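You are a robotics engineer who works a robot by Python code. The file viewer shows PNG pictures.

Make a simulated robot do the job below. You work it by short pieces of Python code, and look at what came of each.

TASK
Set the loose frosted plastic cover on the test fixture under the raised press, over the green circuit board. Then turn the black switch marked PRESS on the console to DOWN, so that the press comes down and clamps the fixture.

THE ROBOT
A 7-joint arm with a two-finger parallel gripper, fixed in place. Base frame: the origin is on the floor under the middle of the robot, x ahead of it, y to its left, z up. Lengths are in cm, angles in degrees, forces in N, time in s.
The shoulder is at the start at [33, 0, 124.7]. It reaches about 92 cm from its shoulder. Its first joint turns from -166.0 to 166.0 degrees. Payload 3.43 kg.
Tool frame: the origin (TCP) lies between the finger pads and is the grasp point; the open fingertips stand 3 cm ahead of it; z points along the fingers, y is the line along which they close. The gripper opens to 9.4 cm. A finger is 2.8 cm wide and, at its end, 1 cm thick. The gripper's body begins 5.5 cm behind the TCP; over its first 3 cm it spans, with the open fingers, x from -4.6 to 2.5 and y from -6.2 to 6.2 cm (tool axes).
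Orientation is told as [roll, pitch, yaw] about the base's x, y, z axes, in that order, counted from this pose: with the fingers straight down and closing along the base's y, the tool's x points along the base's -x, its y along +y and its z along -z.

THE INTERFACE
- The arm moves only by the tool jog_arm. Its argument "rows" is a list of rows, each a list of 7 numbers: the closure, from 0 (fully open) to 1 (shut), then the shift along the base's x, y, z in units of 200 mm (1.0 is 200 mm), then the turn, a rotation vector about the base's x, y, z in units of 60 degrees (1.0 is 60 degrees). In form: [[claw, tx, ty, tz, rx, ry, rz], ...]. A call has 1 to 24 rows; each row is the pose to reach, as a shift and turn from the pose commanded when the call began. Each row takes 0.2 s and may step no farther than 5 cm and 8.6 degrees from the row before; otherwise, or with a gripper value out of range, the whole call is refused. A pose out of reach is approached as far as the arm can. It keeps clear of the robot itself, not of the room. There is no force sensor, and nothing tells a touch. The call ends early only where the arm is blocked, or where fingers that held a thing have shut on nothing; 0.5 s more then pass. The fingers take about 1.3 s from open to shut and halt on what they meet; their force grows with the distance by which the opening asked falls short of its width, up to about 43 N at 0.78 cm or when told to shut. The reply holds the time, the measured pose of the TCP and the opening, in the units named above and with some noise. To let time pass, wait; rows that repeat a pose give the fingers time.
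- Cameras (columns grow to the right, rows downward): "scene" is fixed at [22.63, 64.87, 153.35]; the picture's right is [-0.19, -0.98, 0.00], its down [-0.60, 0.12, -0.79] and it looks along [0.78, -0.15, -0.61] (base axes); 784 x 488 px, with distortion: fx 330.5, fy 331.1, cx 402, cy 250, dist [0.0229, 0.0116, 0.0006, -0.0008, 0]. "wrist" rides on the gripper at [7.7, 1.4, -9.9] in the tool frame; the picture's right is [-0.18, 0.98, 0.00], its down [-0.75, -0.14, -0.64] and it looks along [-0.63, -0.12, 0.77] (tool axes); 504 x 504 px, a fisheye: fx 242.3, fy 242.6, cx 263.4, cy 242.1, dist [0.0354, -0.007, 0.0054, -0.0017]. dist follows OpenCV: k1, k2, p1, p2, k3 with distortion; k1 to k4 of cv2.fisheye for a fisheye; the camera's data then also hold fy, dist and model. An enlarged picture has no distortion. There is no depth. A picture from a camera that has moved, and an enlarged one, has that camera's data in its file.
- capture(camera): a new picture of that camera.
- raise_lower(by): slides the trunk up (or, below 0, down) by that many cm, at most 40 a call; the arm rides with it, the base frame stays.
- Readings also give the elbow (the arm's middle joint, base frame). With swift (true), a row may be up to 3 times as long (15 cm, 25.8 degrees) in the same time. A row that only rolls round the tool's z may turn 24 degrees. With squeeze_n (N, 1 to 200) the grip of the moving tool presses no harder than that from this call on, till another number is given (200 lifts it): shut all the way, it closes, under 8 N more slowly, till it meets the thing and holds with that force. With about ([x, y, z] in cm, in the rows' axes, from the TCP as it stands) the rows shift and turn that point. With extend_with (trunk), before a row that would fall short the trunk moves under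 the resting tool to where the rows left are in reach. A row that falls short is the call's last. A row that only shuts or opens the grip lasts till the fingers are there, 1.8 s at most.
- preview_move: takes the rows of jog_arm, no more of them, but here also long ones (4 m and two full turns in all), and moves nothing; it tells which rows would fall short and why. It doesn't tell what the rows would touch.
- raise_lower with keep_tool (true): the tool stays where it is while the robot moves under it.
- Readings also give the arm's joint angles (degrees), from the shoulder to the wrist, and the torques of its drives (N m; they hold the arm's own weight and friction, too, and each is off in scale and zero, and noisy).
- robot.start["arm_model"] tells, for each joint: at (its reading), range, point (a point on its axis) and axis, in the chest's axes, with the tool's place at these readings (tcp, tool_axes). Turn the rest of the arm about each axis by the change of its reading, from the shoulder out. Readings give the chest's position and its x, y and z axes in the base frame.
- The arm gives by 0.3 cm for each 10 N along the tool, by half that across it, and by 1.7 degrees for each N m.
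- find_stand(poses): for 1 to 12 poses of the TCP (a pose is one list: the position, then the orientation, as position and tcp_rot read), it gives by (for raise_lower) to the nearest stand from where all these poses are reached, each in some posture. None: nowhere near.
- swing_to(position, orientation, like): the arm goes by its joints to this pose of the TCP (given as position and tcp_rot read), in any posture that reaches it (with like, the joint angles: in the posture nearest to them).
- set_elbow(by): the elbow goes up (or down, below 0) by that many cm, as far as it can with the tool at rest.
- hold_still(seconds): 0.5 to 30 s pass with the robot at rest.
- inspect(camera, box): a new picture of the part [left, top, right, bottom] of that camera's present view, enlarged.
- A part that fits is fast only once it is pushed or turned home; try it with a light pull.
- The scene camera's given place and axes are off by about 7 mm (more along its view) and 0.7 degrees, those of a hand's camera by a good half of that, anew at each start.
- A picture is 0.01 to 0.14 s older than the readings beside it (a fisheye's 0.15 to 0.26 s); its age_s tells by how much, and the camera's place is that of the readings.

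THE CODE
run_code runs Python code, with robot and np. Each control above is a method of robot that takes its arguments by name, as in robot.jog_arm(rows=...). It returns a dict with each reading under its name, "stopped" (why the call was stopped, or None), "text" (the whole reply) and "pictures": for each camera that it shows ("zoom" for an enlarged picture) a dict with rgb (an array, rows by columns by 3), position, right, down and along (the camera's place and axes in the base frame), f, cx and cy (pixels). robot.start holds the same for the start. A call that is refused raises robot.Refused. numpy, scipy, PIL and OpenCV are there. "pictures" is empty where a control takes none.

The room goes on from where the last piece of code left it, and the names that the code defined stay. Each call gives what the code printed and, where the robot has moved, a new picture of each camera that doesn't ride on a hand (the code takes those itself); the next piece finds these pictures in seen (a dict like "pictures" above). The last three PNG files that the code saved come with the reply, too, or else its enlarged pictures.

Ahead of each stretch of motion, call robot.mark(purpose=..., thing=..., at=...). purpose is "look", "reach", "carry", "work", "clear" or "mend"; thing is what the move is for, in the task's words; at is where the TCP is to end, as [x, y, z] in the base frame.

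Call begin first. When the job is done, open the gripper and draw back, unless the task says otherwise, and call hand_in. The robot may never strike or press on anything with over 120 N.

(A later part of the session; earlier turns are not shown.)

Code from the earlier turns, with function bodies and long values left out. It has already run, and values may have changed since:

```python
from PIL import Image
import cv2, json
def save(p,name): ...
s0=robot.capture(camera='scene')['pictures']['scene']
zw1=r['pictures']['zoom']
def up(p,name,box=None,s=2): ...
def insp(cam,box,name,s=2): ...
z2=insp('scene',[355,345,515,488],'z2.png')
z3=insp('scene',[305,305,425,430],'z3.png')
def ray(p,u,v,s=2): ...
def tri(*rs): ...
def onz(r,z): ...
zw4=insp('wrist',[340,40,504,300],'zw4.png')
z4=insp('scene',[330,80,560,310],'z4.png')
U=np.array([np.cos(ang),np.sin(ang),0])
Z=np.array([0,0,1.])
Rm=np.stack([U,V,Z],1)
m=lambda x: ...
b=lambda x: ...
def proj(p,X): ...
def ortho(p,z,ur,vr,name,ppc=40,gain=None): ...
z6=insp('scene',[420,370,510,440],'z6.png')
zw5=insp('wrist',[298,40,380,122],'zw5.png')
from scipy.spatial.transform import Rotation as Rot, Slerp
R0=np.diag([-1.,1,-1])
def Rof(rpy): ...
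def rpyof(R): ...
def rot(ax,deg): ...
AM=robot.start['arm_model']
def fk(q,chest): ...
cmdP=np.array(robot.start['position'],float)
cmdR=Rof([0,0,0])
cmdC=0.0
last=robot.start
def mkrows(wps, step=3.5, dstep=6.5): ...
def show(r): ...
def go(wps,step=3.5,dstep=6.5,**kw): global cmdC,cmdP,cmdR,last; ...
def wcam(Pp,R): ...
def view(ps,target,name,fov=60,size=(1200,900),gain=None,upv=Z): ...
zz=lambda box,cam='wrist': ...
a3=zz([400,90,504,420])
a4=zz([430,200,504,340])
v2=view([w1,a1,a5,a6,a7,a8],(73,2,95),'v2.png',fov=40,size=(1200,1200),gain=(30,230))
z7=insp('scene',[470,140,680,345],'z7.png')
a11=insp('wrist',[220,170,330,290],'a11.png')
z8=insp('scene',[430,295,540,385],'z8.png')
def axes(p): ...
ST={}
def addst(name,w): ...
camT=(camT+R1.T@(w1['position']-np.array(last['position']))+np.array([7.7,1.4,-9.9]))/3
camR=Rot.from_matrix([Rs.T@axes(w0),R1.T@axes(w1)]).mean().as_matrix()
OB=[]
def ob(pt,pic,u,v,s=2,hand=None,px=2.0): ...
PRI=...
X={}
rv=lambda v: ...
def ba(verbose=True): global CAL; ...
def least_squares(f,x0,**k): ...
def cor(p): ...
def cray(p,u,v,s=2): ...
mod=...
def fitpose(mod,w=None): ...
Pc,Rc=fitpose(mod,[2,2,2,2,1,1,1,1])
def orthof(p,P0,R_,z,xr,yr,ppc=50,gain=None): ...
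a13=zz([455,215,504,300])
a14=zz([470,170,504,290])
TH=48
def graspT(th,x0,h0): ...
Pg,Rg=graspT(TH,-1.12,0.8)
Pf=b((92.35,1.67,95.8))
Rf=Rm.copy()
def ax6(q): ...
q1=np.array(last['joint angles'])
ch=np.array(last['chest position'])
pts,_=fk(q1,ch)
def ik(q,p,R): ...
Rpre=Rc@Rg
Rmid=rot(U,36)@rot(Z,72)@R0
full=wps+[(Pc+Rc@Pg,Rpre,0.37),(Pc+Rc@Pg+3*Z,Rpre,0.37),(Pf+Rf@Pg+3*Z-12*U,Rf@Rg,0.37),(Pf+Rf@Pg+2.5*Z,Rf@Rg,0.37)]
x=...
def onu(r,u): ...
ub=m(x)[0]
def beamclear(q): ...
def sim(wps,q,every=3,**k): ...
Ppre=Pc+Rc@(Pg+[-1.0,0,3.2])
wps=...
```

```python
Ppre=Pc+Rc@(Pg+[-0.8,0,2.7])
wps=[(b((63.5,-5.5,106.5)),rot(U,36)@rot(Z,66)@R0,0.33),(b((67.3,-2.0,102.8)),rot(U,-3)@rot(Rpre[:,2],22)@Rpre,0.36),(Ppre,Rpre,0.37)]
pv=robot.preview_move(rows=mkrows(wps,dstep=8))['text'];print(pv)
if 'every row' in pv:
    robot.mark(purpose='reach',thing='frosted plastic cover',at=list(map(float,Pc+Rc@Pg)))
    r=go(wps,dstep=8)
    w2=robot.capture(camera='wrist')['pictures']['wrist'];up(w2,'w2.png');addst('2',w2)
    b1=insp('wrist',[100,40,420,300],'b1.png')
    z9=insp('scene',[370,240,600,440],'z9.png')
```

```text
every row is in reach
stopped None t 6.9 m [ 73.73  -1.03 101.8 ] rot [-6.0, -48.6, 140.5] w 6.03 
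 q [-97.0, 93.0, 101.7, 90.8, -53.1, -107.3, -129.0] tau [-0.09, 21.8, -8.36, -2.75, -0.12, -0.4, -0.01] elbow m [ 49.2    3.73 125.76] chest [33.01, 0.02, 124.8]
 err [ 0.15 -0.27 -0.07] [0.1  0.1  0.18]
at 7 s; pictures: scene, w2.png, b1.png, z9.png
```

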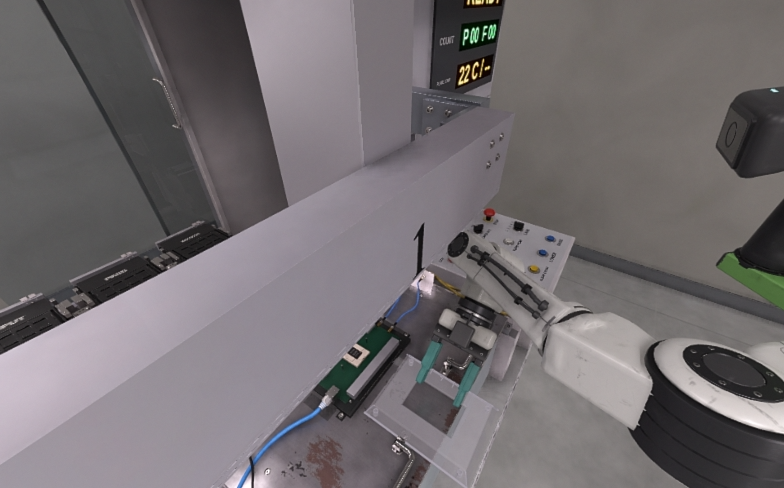

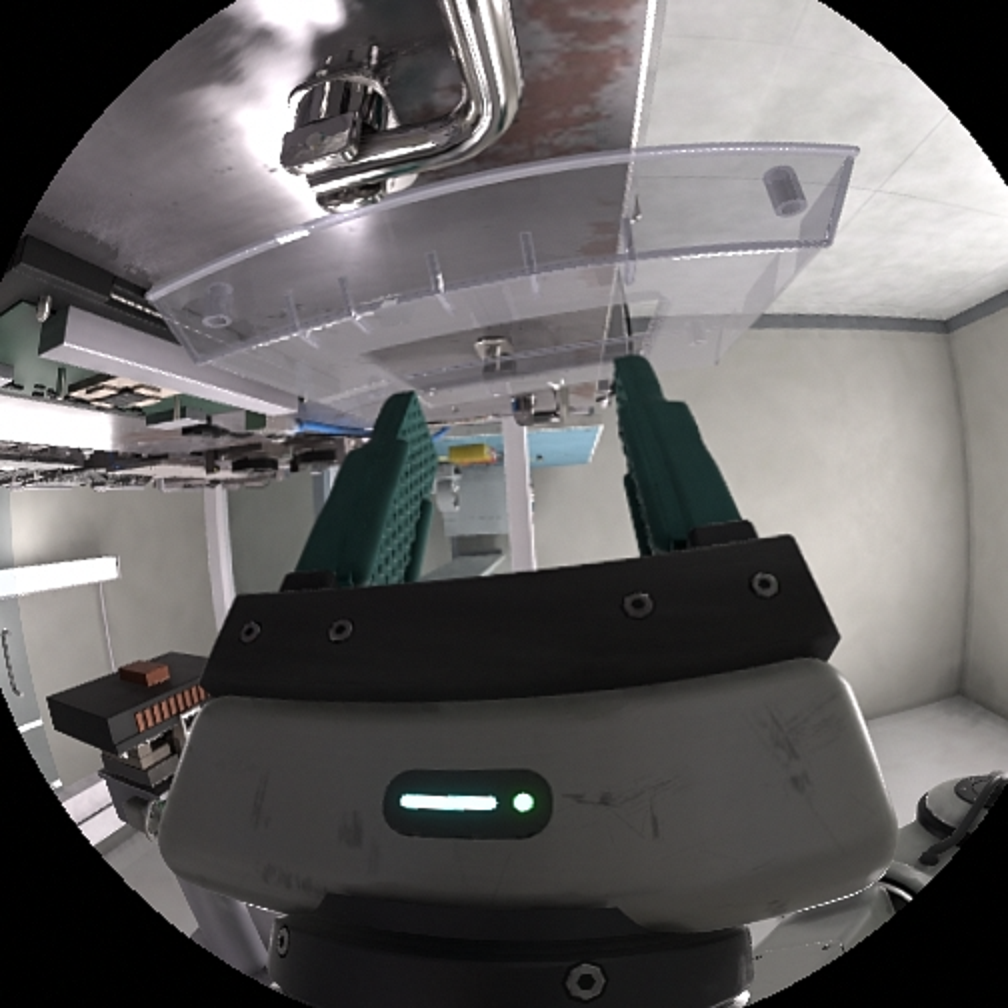

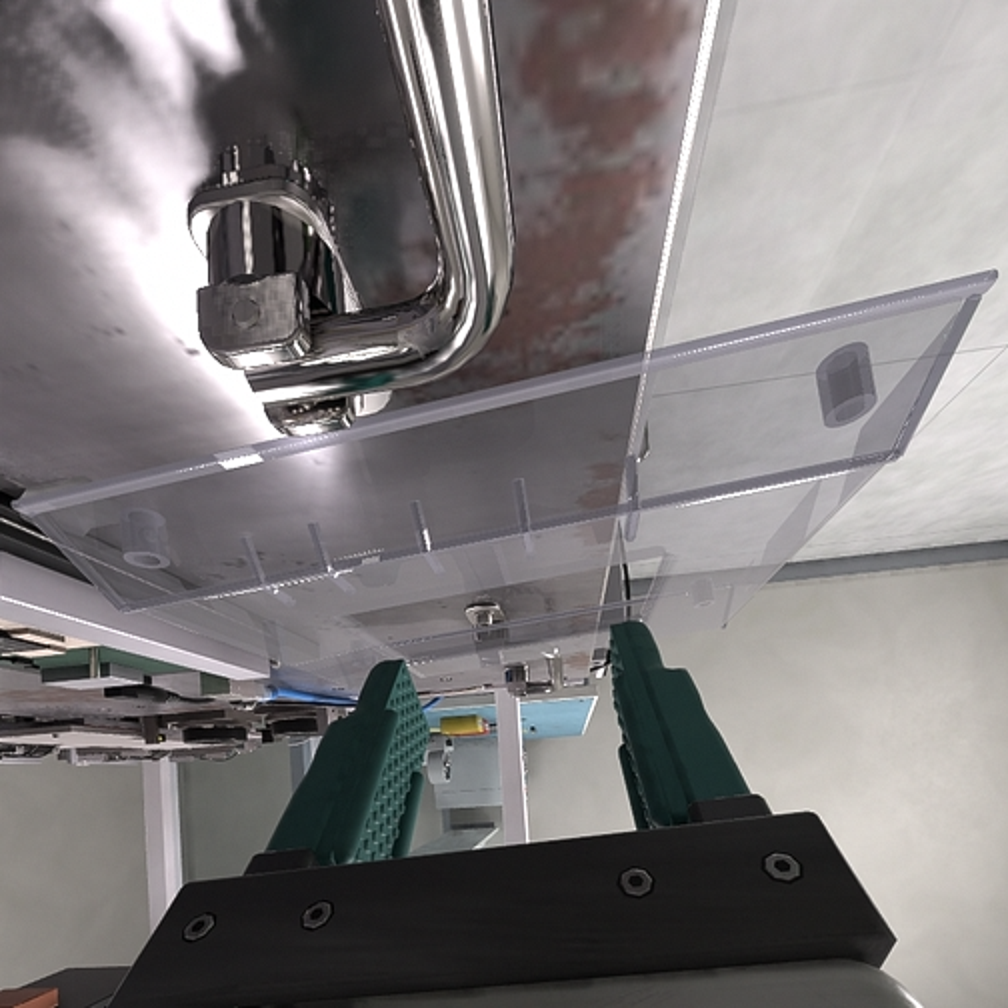

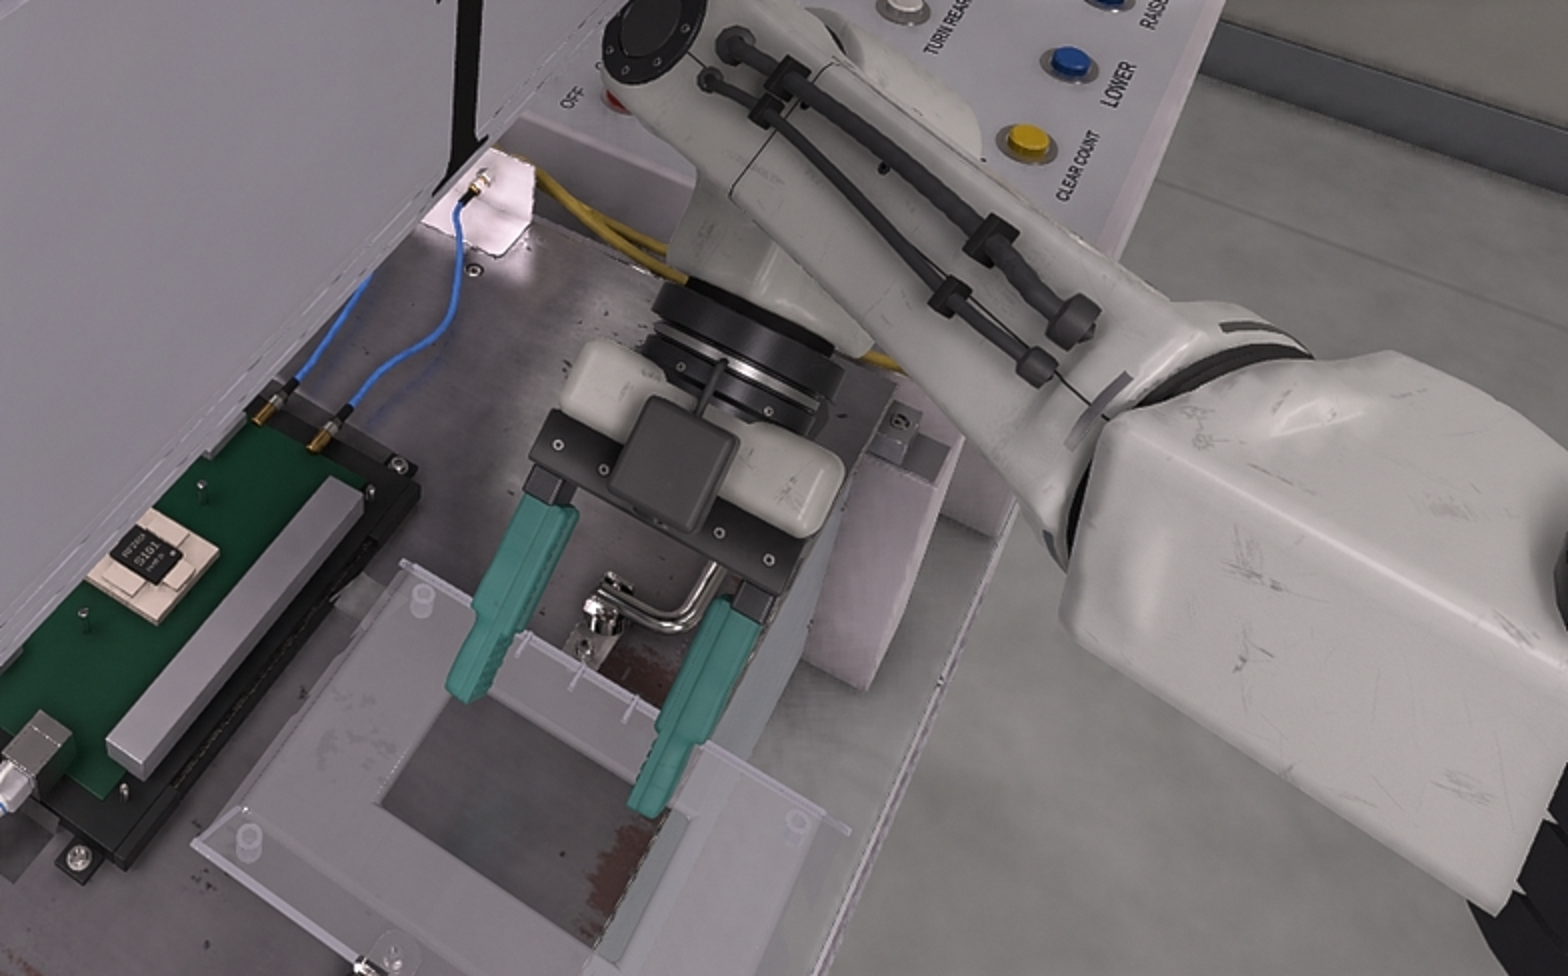

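```python
b2=insp('wrist',[300,55,440,195],'b2.png')
b3=insp('wrist',[10,115,160,225],'b3.png')
z10=insp('scene',[385,345,495,440],'z10.png')
```

```text
at 7 s; pictures: b2.png, b3.png, z10.png
```

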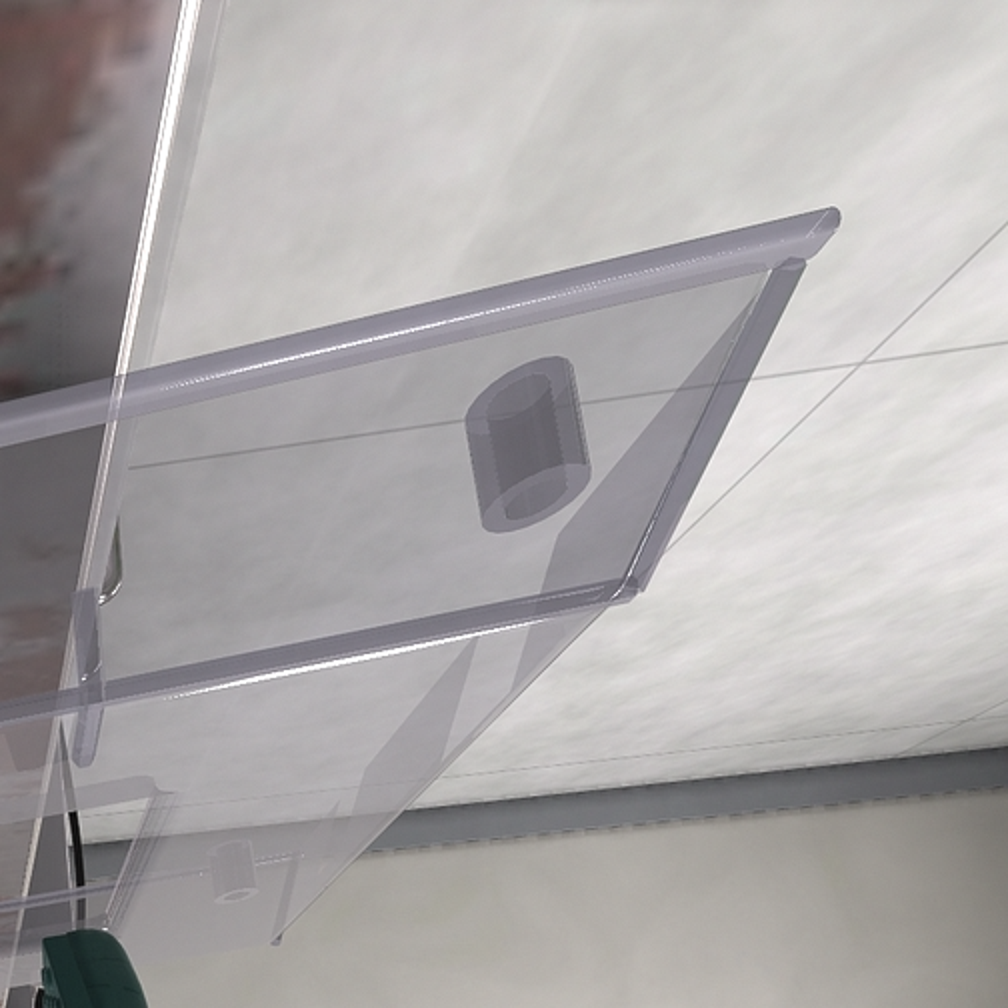

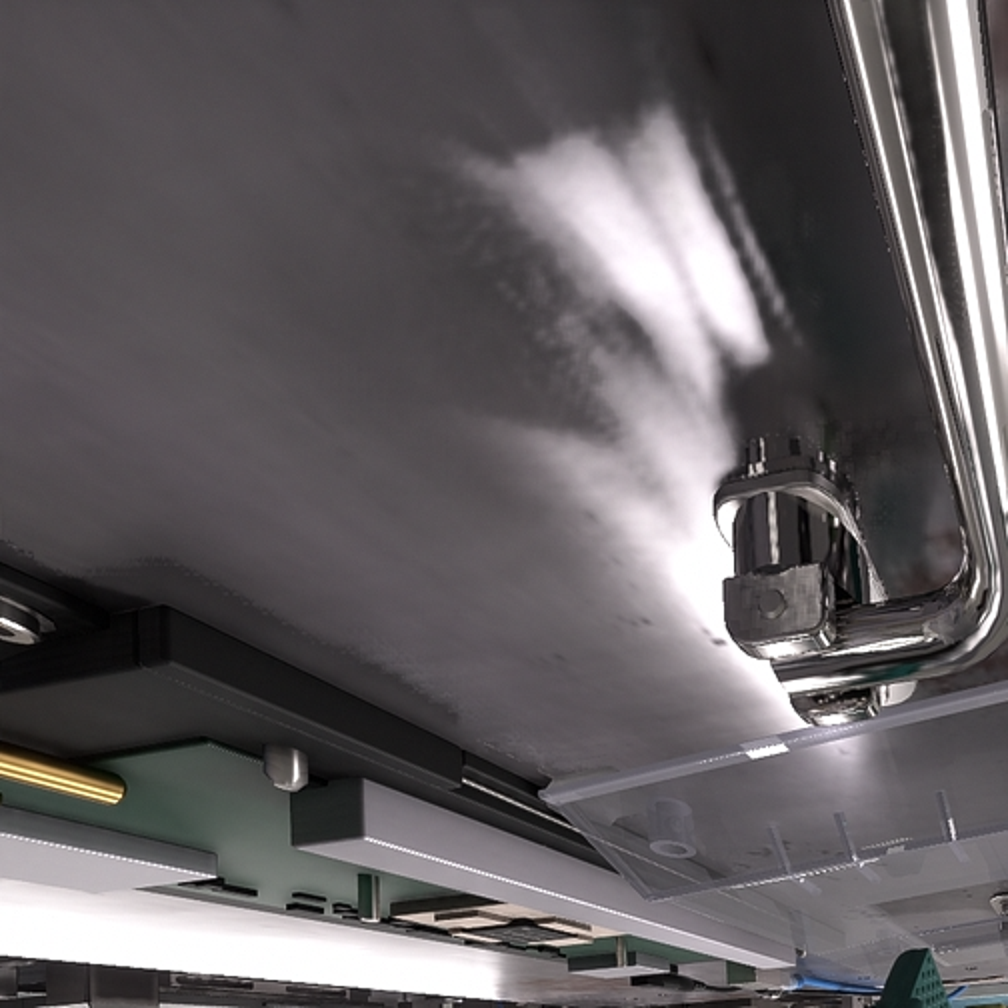

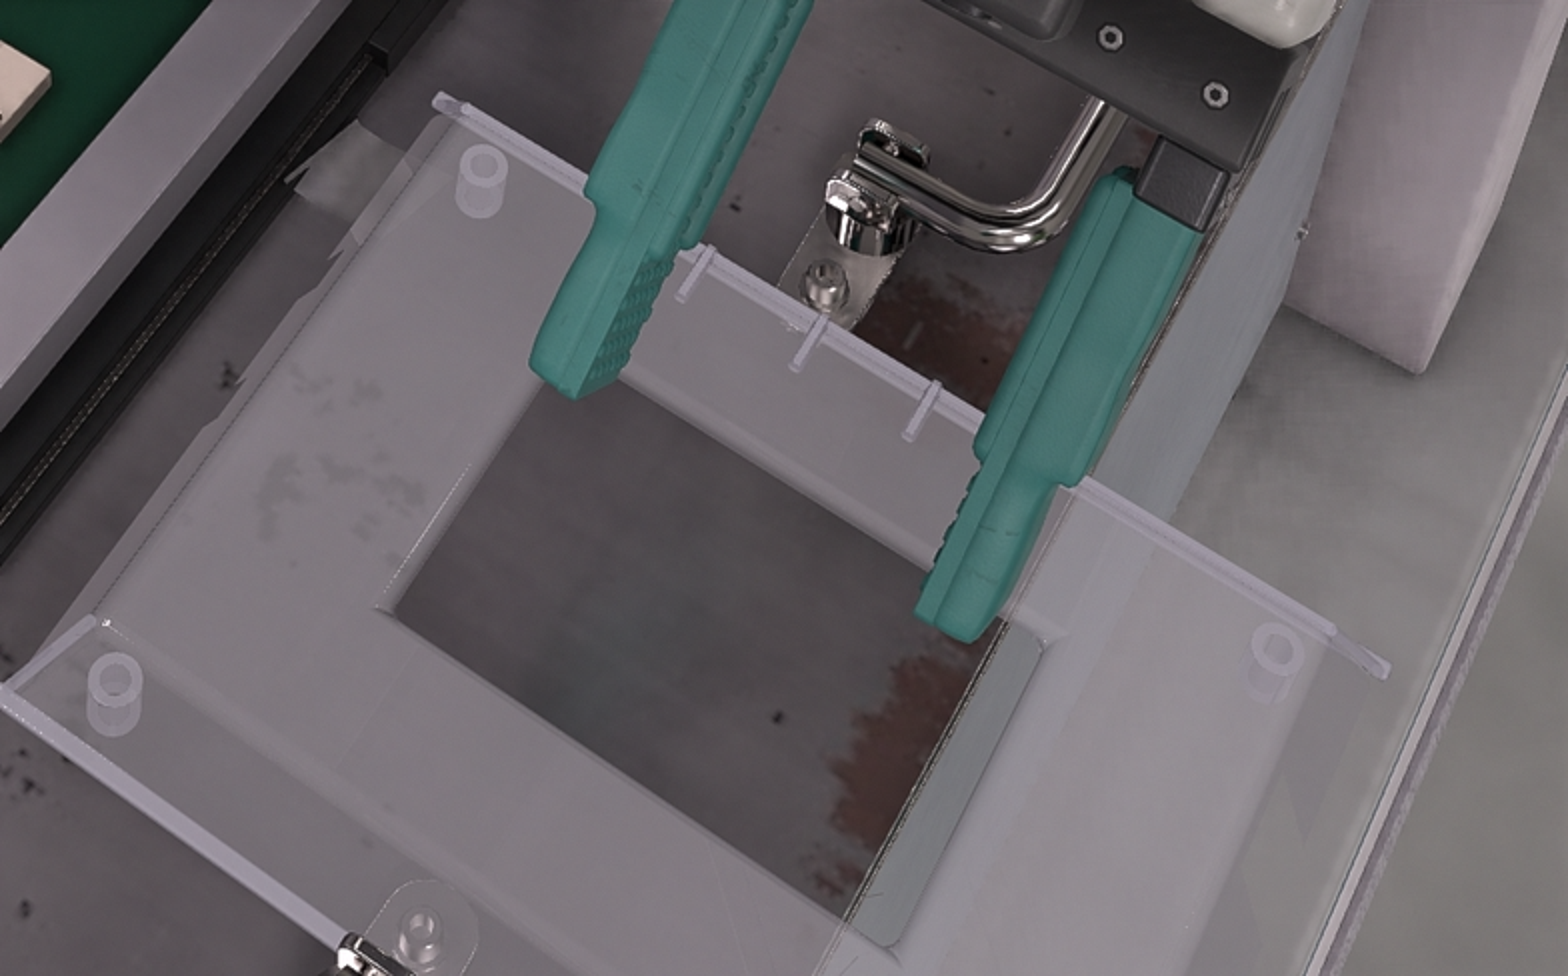

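```python
for k,l in {'bossFR':[(b2,536,497),(z10,1277,646)],'bossFL':[(b2,235,896)],'bossBR':[(b3,672,849),(z10,483,165)],'bossBL':[(z10,116,677)],
'bbFR':[(b2,520,392),(z10,1265,682),(v2,630,1050,1)],'bbBR':[(b3,667,811),(z10,480,197)],
'cv_FR':[(b2,836,217)],'cv_BR':[(b3,543,795)],'cv_FRin':[(b2,631,590)],'cv_FLin':[(b2,277,939)],
'pinFR':[(b3,291,788)],'postR':[(b3,372,920)],'postL':[(b3,622,965)],'barFR':[(b3,364,838)],'barBR':[(b3,293,847)],'brdFR':[(b3,205,737)],'sockFR':[(b3,457,909)],'hboltL':[(b1,487,622)],
'prR':[(w2,112,753)],'prL':[]}.items():
    for a in l: ob(k,*a,px=8 if k[:2]=='cv' else 4)
ob('t_fB2',z10,577,399,hand='2',px=4);ob('t_fD2',z10,914,616,hand='2',px=4)
PRI['t_fB2']=([-1.33,-3.05,3],0.07);PRI['t_fD2']=([-1.33,3.05,3],0.07)
ba(False)
for k in ['pinFL','pinFR','pinBL','pinBR','postL','postR','sp1','baseFL','prR','rj1','barFR']: print(k,m(X[k]))
Pc,Rc=fitpose(mod,[2,2,2,2,1,1,1,1]);print(m(Pc),Rm.T@Rc*100)
for k in list(mod)+['cv_FLin','cv_FRin','bbFR','bbBR']: print(k,Rc.T@(X[k]-Pc))
for k,l in {'winBR':[(z6,141,129),(zw5,668,688),(v2,866,410,1)],'winBL':[(z10,396,613),(zw5,864,442),(v2,626,279,1)],'winFR':[(z6,783,523),(zw5,417,425),(v2,605,786,1),(b2,157,785)],'winFL':[(z6,580,938),(zw5,612,143),(v2,356,622,1)],
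 'owFR':[(z6,813,515),(zw5,403,429),(v2,605,803,1),(b2,176,792)]}.items():
    x,e=tri(*[cray(*a) for a in l]);print(k,Rc.T@(x-Pc),round(e,2))
def oncov(r,ax,val,P0=None,R_=None):
    P0=Pc if P0 is None else P0;R_=Rc if R_ is None else R_
    o=R_.T@(r[0]-P0);d=R_.T@r[1];return o+d*(val-o[ax])/d[ax]
print('win front edge',oncov(cray(b2,110,780),0,-2.9),oncov(cray(b2,110,803),0,-2.95))
Ph,Rh=CAL['H']['2']
for sy in(-4.05,4.05):print('tip corner',Rc.T@(Ph+Rh@[1.4,sy,3]-Pc))
print(m(Ph-cmdP),np.degrees(Rot.from_matrix(Rh@cmdR.T).as_rotvec())@Rm)
rs=[robot.capture(camera='wrist') for i in range(8)]
print(rs[0].keys())
print(np.array([m(r['pictures']['wrist']['position']) for r in rs]))
```

```text
scene [ 0.8   0.23  0.17 -0.26  0.52 -0.02] wrist [ 0.08  0.09 -0.15  0.13  0.19 -0.16] sd [0.05 0.06 0.05 0.11 0.16 0.13] rms 0.884076170649733
[[-0.01 -0.   -0.02 -0.   -0.02  0.01]
 [ 0.   -0.02  0.02 -0.01  0.01  0.03]
 [ 0.    0.03  0.   -0.04  0.01 -0.02]]
[('sockFR', '2', np.float64(8.9)), ('prR', '1', np.float64(3.2)), ('prR', '2', np.float64(2.8)), ('barFR', '0', np.float64(2.0)), ('cv_BL', 'S', np.float64(1.9)), ('rj1', '0', np.float64(1.6))]
pinFL [86.62  9.53 96.57]
pinFR [86.55 -6.32 96.57]
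pinBL [98.23  9.58 96.57]
pinBR [98.16 -6.31 96.57]
postL [92.24  5.31 97.3 ]
postR [92.23 -2.08 97.3 ]
sp1 [81.29 11.61 94.96]
baseFL [85.22 11.3  95.84]
prR [ 89.28  -2.87 110.54]
rj1 [89.03 11.34 97.69]
barFR [86.43 -5.52 97.17]
[73.95  2.48 95.36] [[ -2.06 -99.7   -7.44]
 [ 99.97  -1.94  -1.71]
 [  1.56  -7.47  99.71]]
bossBL [ 5.91 -7.92  0.9 ]
bossBR [-5.68 -7.9   0.96]
bossFL [5.85 7.93 0.99]
bossFR [-5.71  7.95  0.97]
cv_BL [ 6.86 -9.79  0.13]
cv_BR [-7.07 -9.72  0.04]
cv_FL [6.88 9.71 0.03]
cv_FR [-7.05  9.73 -0.02]
cv_FLin [5.7  8.43 2.05]
cv_FRin [-5.79  8.55  2.12]
bbFR [-5.69  8.   -0.14]
bbBR [-5.7  -7.92  0.01]
winBR [-2.89 -4.57  1.93] 0.14
winBL [ 2.8  -4.52  1.94] 0.07
winFR [-2.91  4.62  1.96] 0.09
winFL [2.84 4.6  2.02] 0.15
owFR [-3.12  4.87  2.15] 0.19
win front edge [-2.9   4.03  1.75] [-2.95  3.97  2.07]
tip corner [-2.13 -4.15  3.31]
tip corner [-2.16  3.95  3.36]
[ 0.09 -0.3  -0.18] [0.05 0.14 0.23]
dict_keys(['stopped', 'text', 'taken', 'pictures'])
[[ 72.4  -13.64 102.38]
 [ 72.4  -13.64 102.38]
 [ 72.4  -13.64 102.38]
 [ 72.4  -13.64 102.38]
 [ 72.4  -13.64 102.38]
 [ 72.4  -13.64 102.38]
 [ 72.4  -13.64 102.38]
 [ 72.4  -13.64 102.38]]
at 7 s; pictures: none, as the robot has not moved
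```

```python
OB[:]=[o for o in OB if not(o[1]=='2' and o[0] in('sockFR','prR'))]
ba(False)
Pc,Rc=fitpose(mod,[2,2,2,2,1,1,1,1]);print(m(Pc),Rm.T@Rc*100)
Ph,Rh=CAL['H']['2']
Pg,Rg=graspT(TH,-1.16,0.8);Pg[1]=0.03
tgtP=Pc+Rc@Pg;tgtR=Rc@Rg
print(m(tgtP-Ph),np.degrees(Rot.from_matrix(tgtR@Rh.T).as_rotvec())@Rm)
robot.mark(purpose='reach',thing='frosted plastic cover',at=list(map(float,tgtP)))
r=go([(cmdP+tgtP-Ph,tgtR@Rh.T@cmdR,0.37)],step=0.9)
w3=robot.capture(camera='wrist')['pictures']['wrist'];addst('3',w3)
for sy in(-4.05,4.05):print('tip corner',Rc.T@(np.array(r['position'])+Rof(r['tcp_rot'])@[1.4,sy,3]-Pc))
c1=insp('wrist',[150,120,380,250],'c1.png')
z11=insp('scene',[385,345,495,440],'z11.png')
```

```text
scene [ 0.71  0.22  0.14 -0.21  0.47 -0.12] wrist [ 0.11  0.11 -0.17  0.07  0.19 -0.27] sd [0.06 0.06 0.05 0.11 0.16 0.14] rms 0.5356521091339289
[[-0.01  0.01 -0.01  0.03 -0.03  0.03]
 [ 0.   -0.03  0.01 -0.01  0.02  0.04]
 [ 0.    0.02  0.   -0.01  0.01 -0.04]]
[('barFR', '0', np.float64(2.0)), ('cv_BL', 'S', np.float64(1.9)), ('rj1', '0', np.float64(1.6)), ('chipdot', '0', np.float64(1.5)), ('cv_BL', '1', np.float64(1.3)), ('sockFL', '0', np.float64(1.3))]
[73.93  2.48 95.35] [[ -2.24 -99.7   -7.43]
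 [ 99.96  -2.13  -1.67]
 [  1.51  -7.46  99.71]]
[ 0.01  1.02 -2.55] [ 0.15 -0.34 -0.09]
stopped None t 8.1 m [73.6   0.21 99.21] rot [-6.6, -48.8, 140.8] w 6.03 
 q [-96.9, 93.3, 105.7, 89.7, -53.4, -103.4, -130.7] tau [0.07, 21.5, -8.57, -2.95, -0.15, -0.34, -0.01] elbow m [ 49.02   3.86 125.35] chest [33.02, 0.05, 124.24]
 err [ 0.01 -0.05 -0.11] [0.19 0.07 0.12]
tip corner [-0.91 -3.97  0.88]
tip corner [-0.9   4.13  0.87]
at 8 s; pictures: scene, c1.png, z11.png
```

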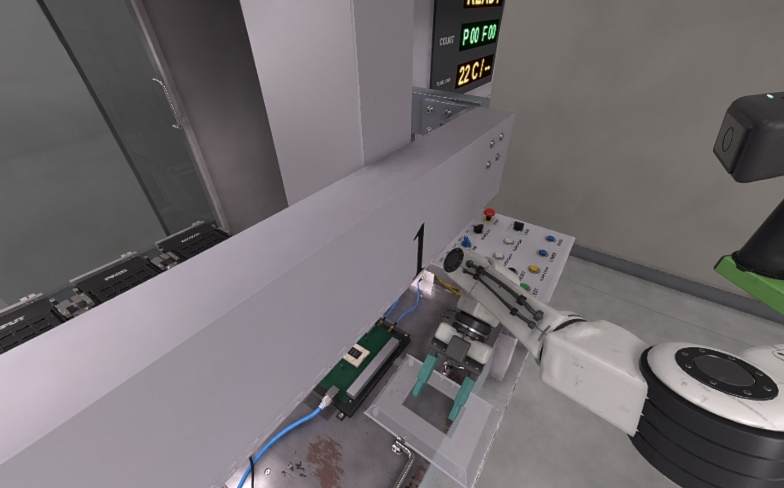

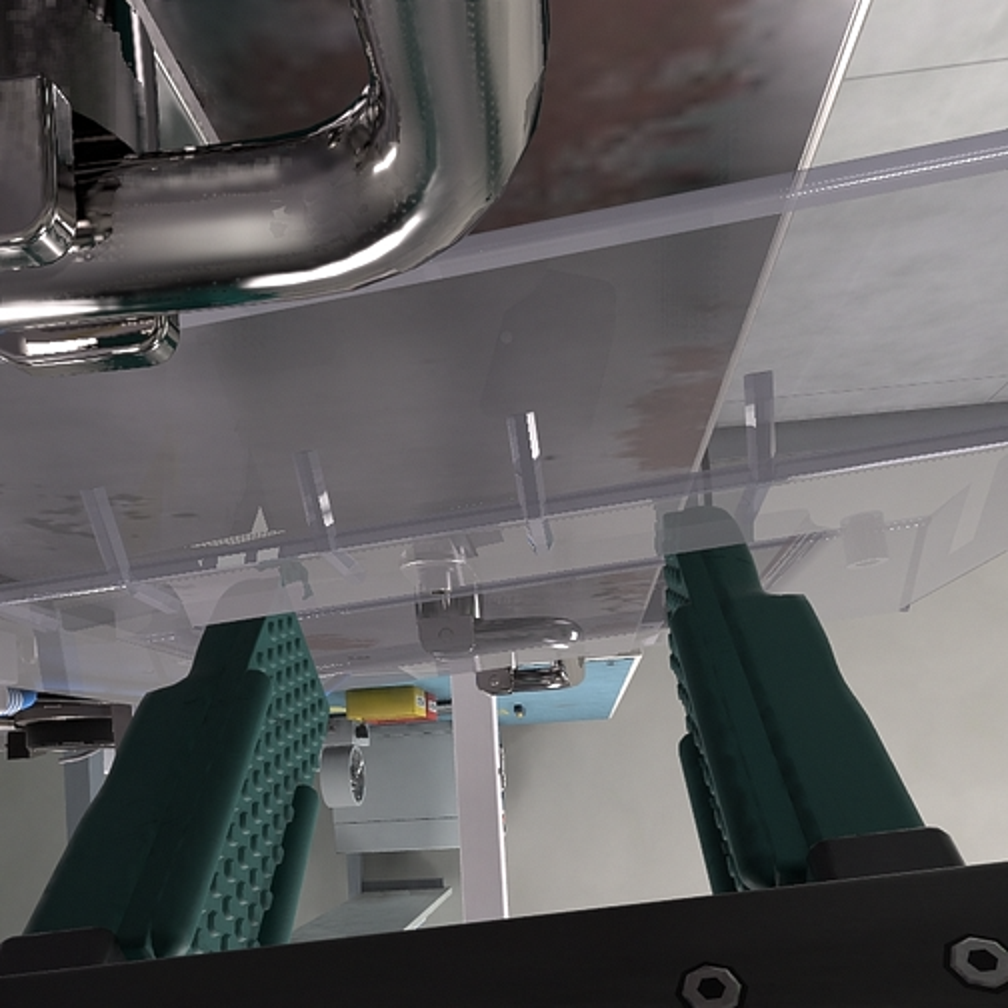

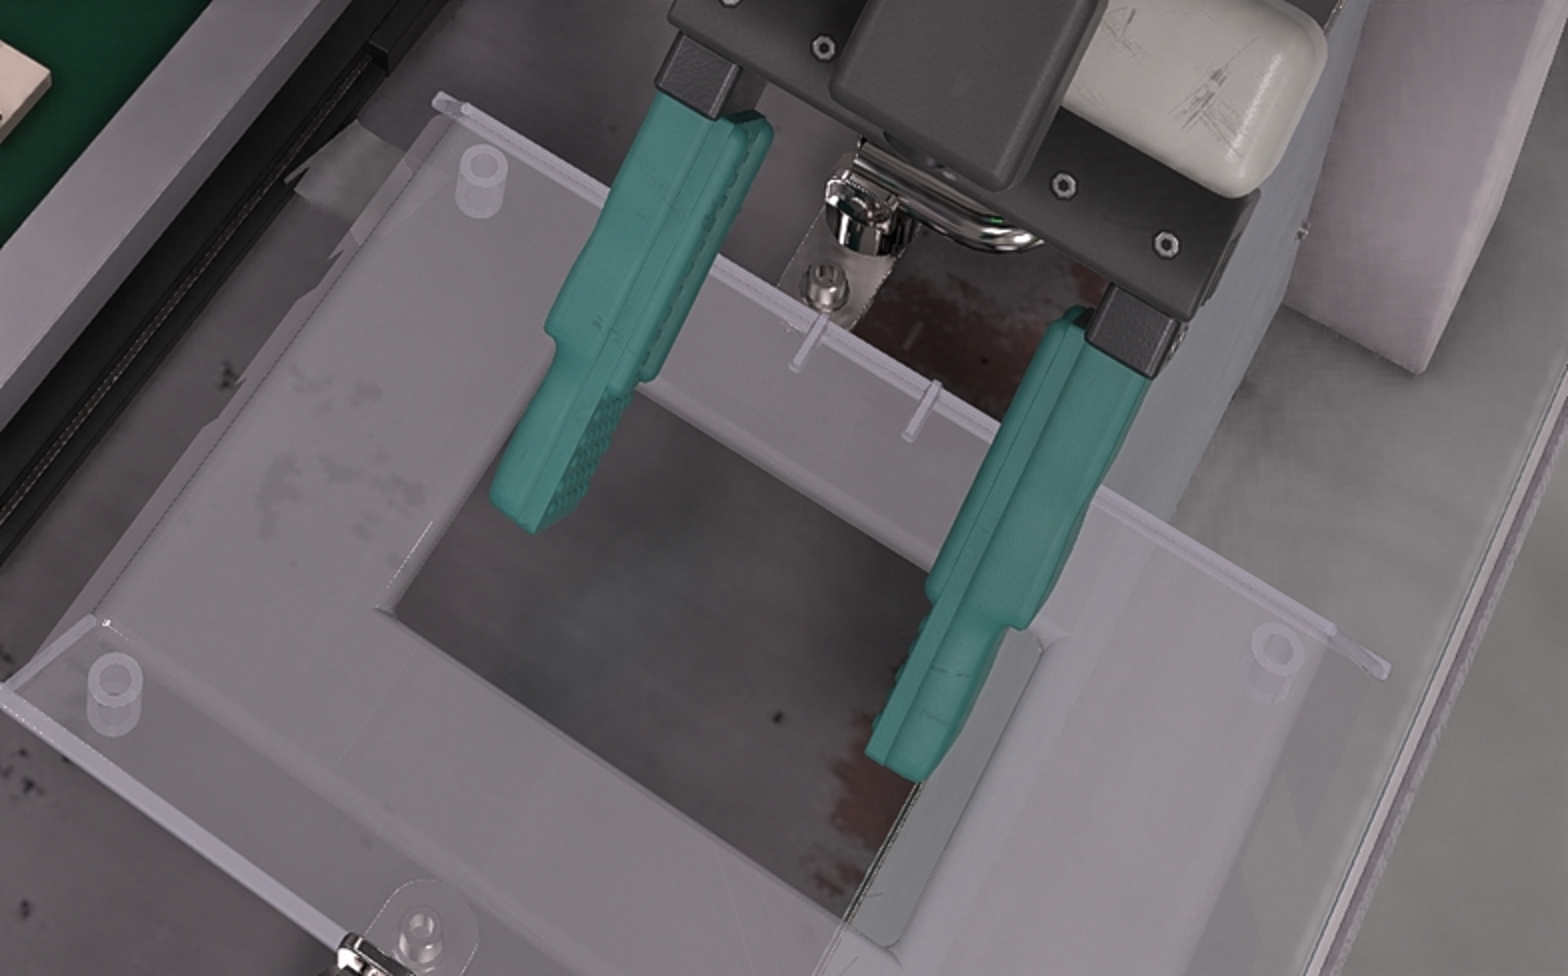

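```python
p=cmdP+Rc@[-0.24,-0.04,-0.05]
cl=lambda w:1-w/9.4
robot.mark(purpose='reach',thing='frosted plastic cover',at=list(map(float,p)))
r=go([(p,cmdR,cl(6.5)),(p,cmdR,cl(7.0)),(p,cmdR,cl(7.4)),(p,cmdR,cl(7.8))],squeeze_n=25)
w4=robot.capture(camera='wrist')['pictures']['wrist'];up(w4,'w4.png')
for sy in(-4.6,4.6):print('tip corner',Rc.T@(np.array(r['position'])+Rof(r['tcp_rot'])@[1.4,sy,3]-Pc))
c2=insp('wrist',[150,120,380,250],'c2.png')
z12=insp('scene',[385,345,495,440],'z12.png')
```

```text
stopped None t 14.0 m [73.74 -0.15 99.25] rot [-6.6, -48.8, 140.8] w 7.42 
 q [-97.0, 92.2, 104.2, 89.9, -52.1, -104.9, -130.0] tau [-0.36, 21.67, -8.28, -3.15, -0.16, -0.24, 0.05] elbow m [ 48.98   3.83 124.76] chest [33.03, -0.01, 124.19]
 err [ 0.1  -0.18 -0.02] [0.19 0.07 0.12]
tip corner [-1.27 -4.65  0.91]
tip corner [-1.26  4.55  0.9 ]
at 14 s; pictures: scene, w4.png, c2.png, z12.png
```

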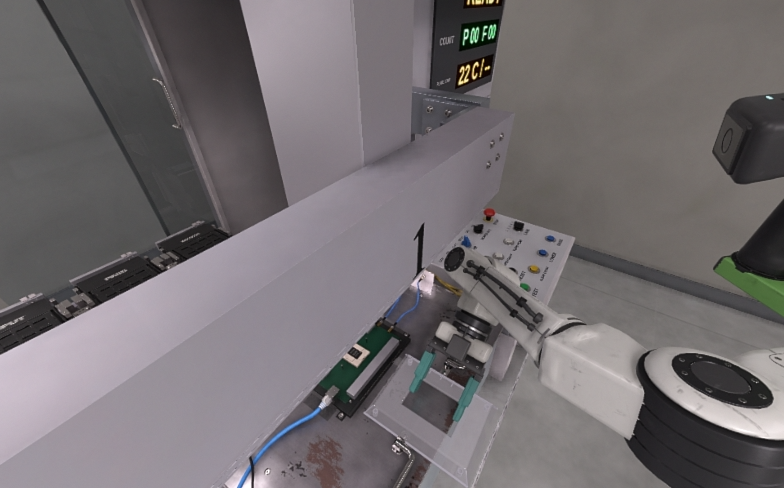

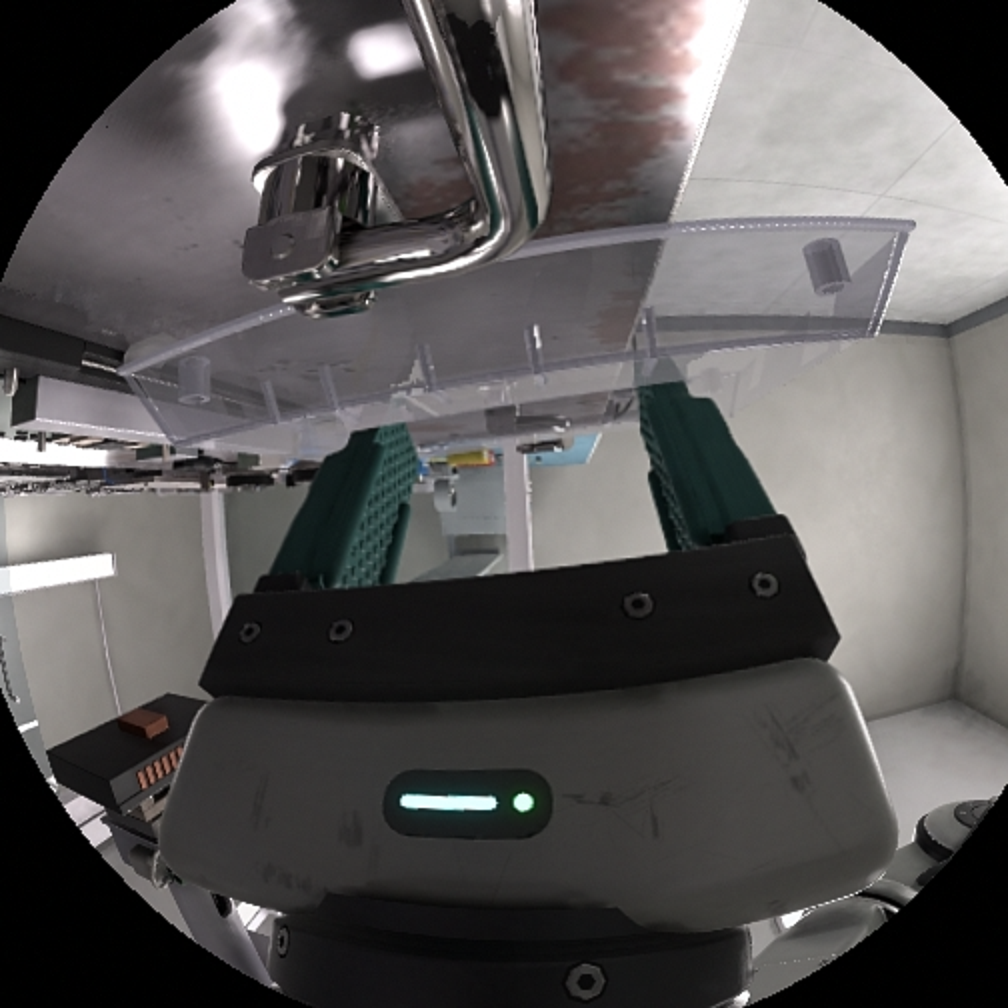

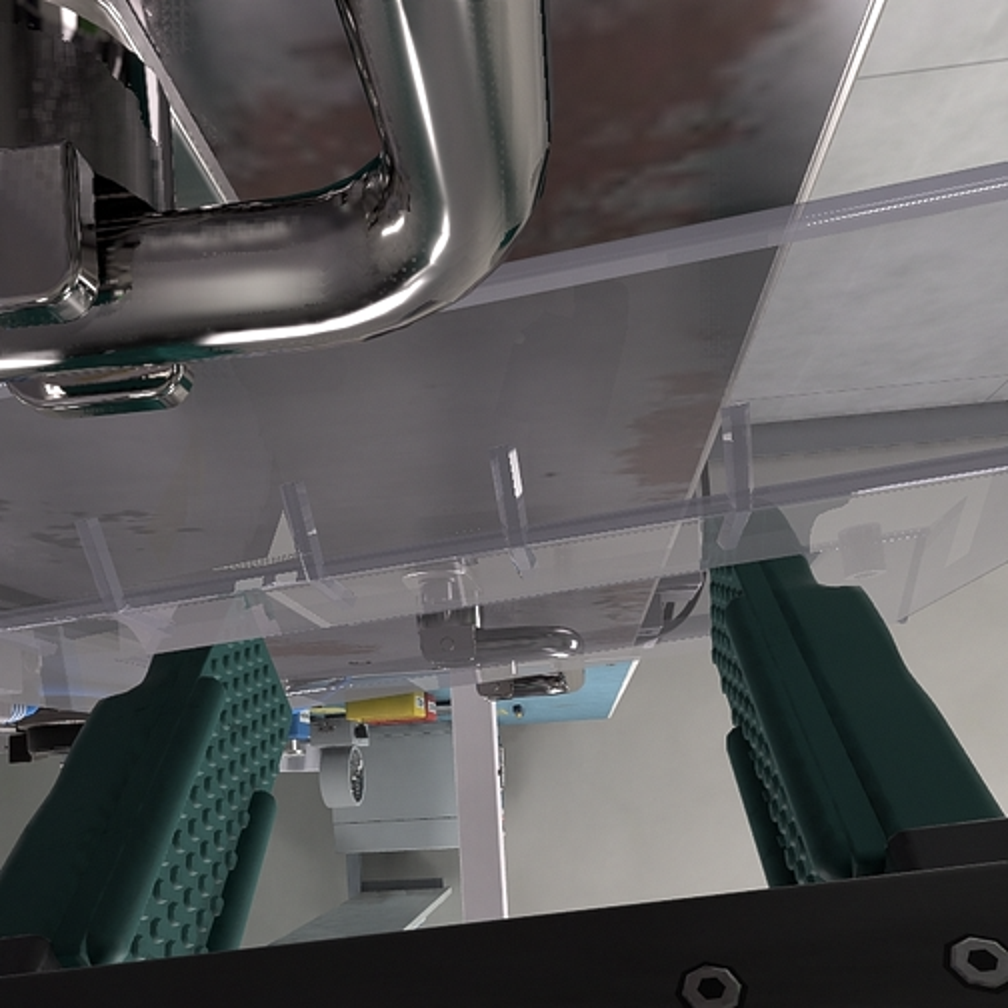

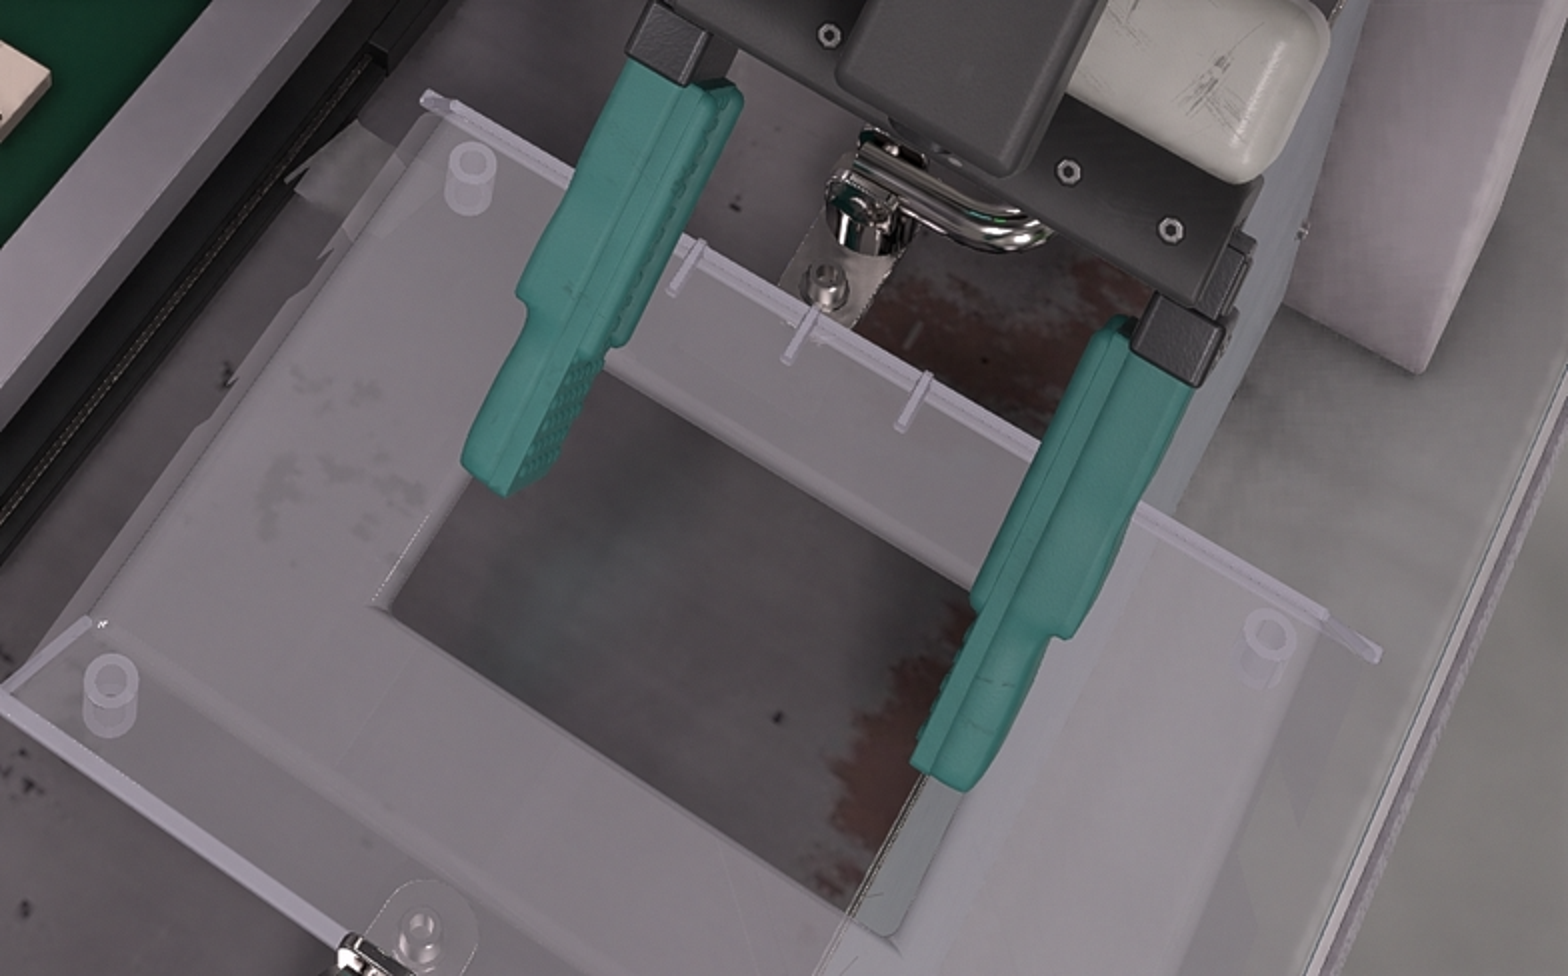

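```python
Pf=b((92.30,1.62,95.82))
robot.mark(purpose='carry',thing='frosted plastic cover',at=list(map(float,Pf+Rf@Pg)))
lev=Rot.align_vectors([Z],[Rc[:,2]])[0].as_matrix()
r=go([(cmdP+b((0,-0.3,1.2)),cmdR,cmdC,0.6),(cmdP+b((-1.2,-0.6,3.3)),lev@cmdR,cmdC,1.3)])
w5=robot.capture(camera='wrist')['pictures']['wrist'];up(w5,'w5.png')
z13=insp('scene',[360,330,530,488],'z13.png')
```

```text
stopped None t 15.4 m [ 72.36  -0.57 102.46] rot [-0.1, -47.7, 135.8] w 7.42 
 q [-98.4, 94.8, 101.3, 91.8, -56.8, -108.4, -125.9] tau [0.76, 21.57, -8.56, -3.55, -0.27, -0.34, 0.06] elbow m [ 48.42   4.53 126.64] chest [33.02, 0.0, 124.19]
 err [-0.08  0.01 -0.11] [-0.22  0.06 -0.03]
at 15 s; pictures: scene, w5.png, z13.png
```

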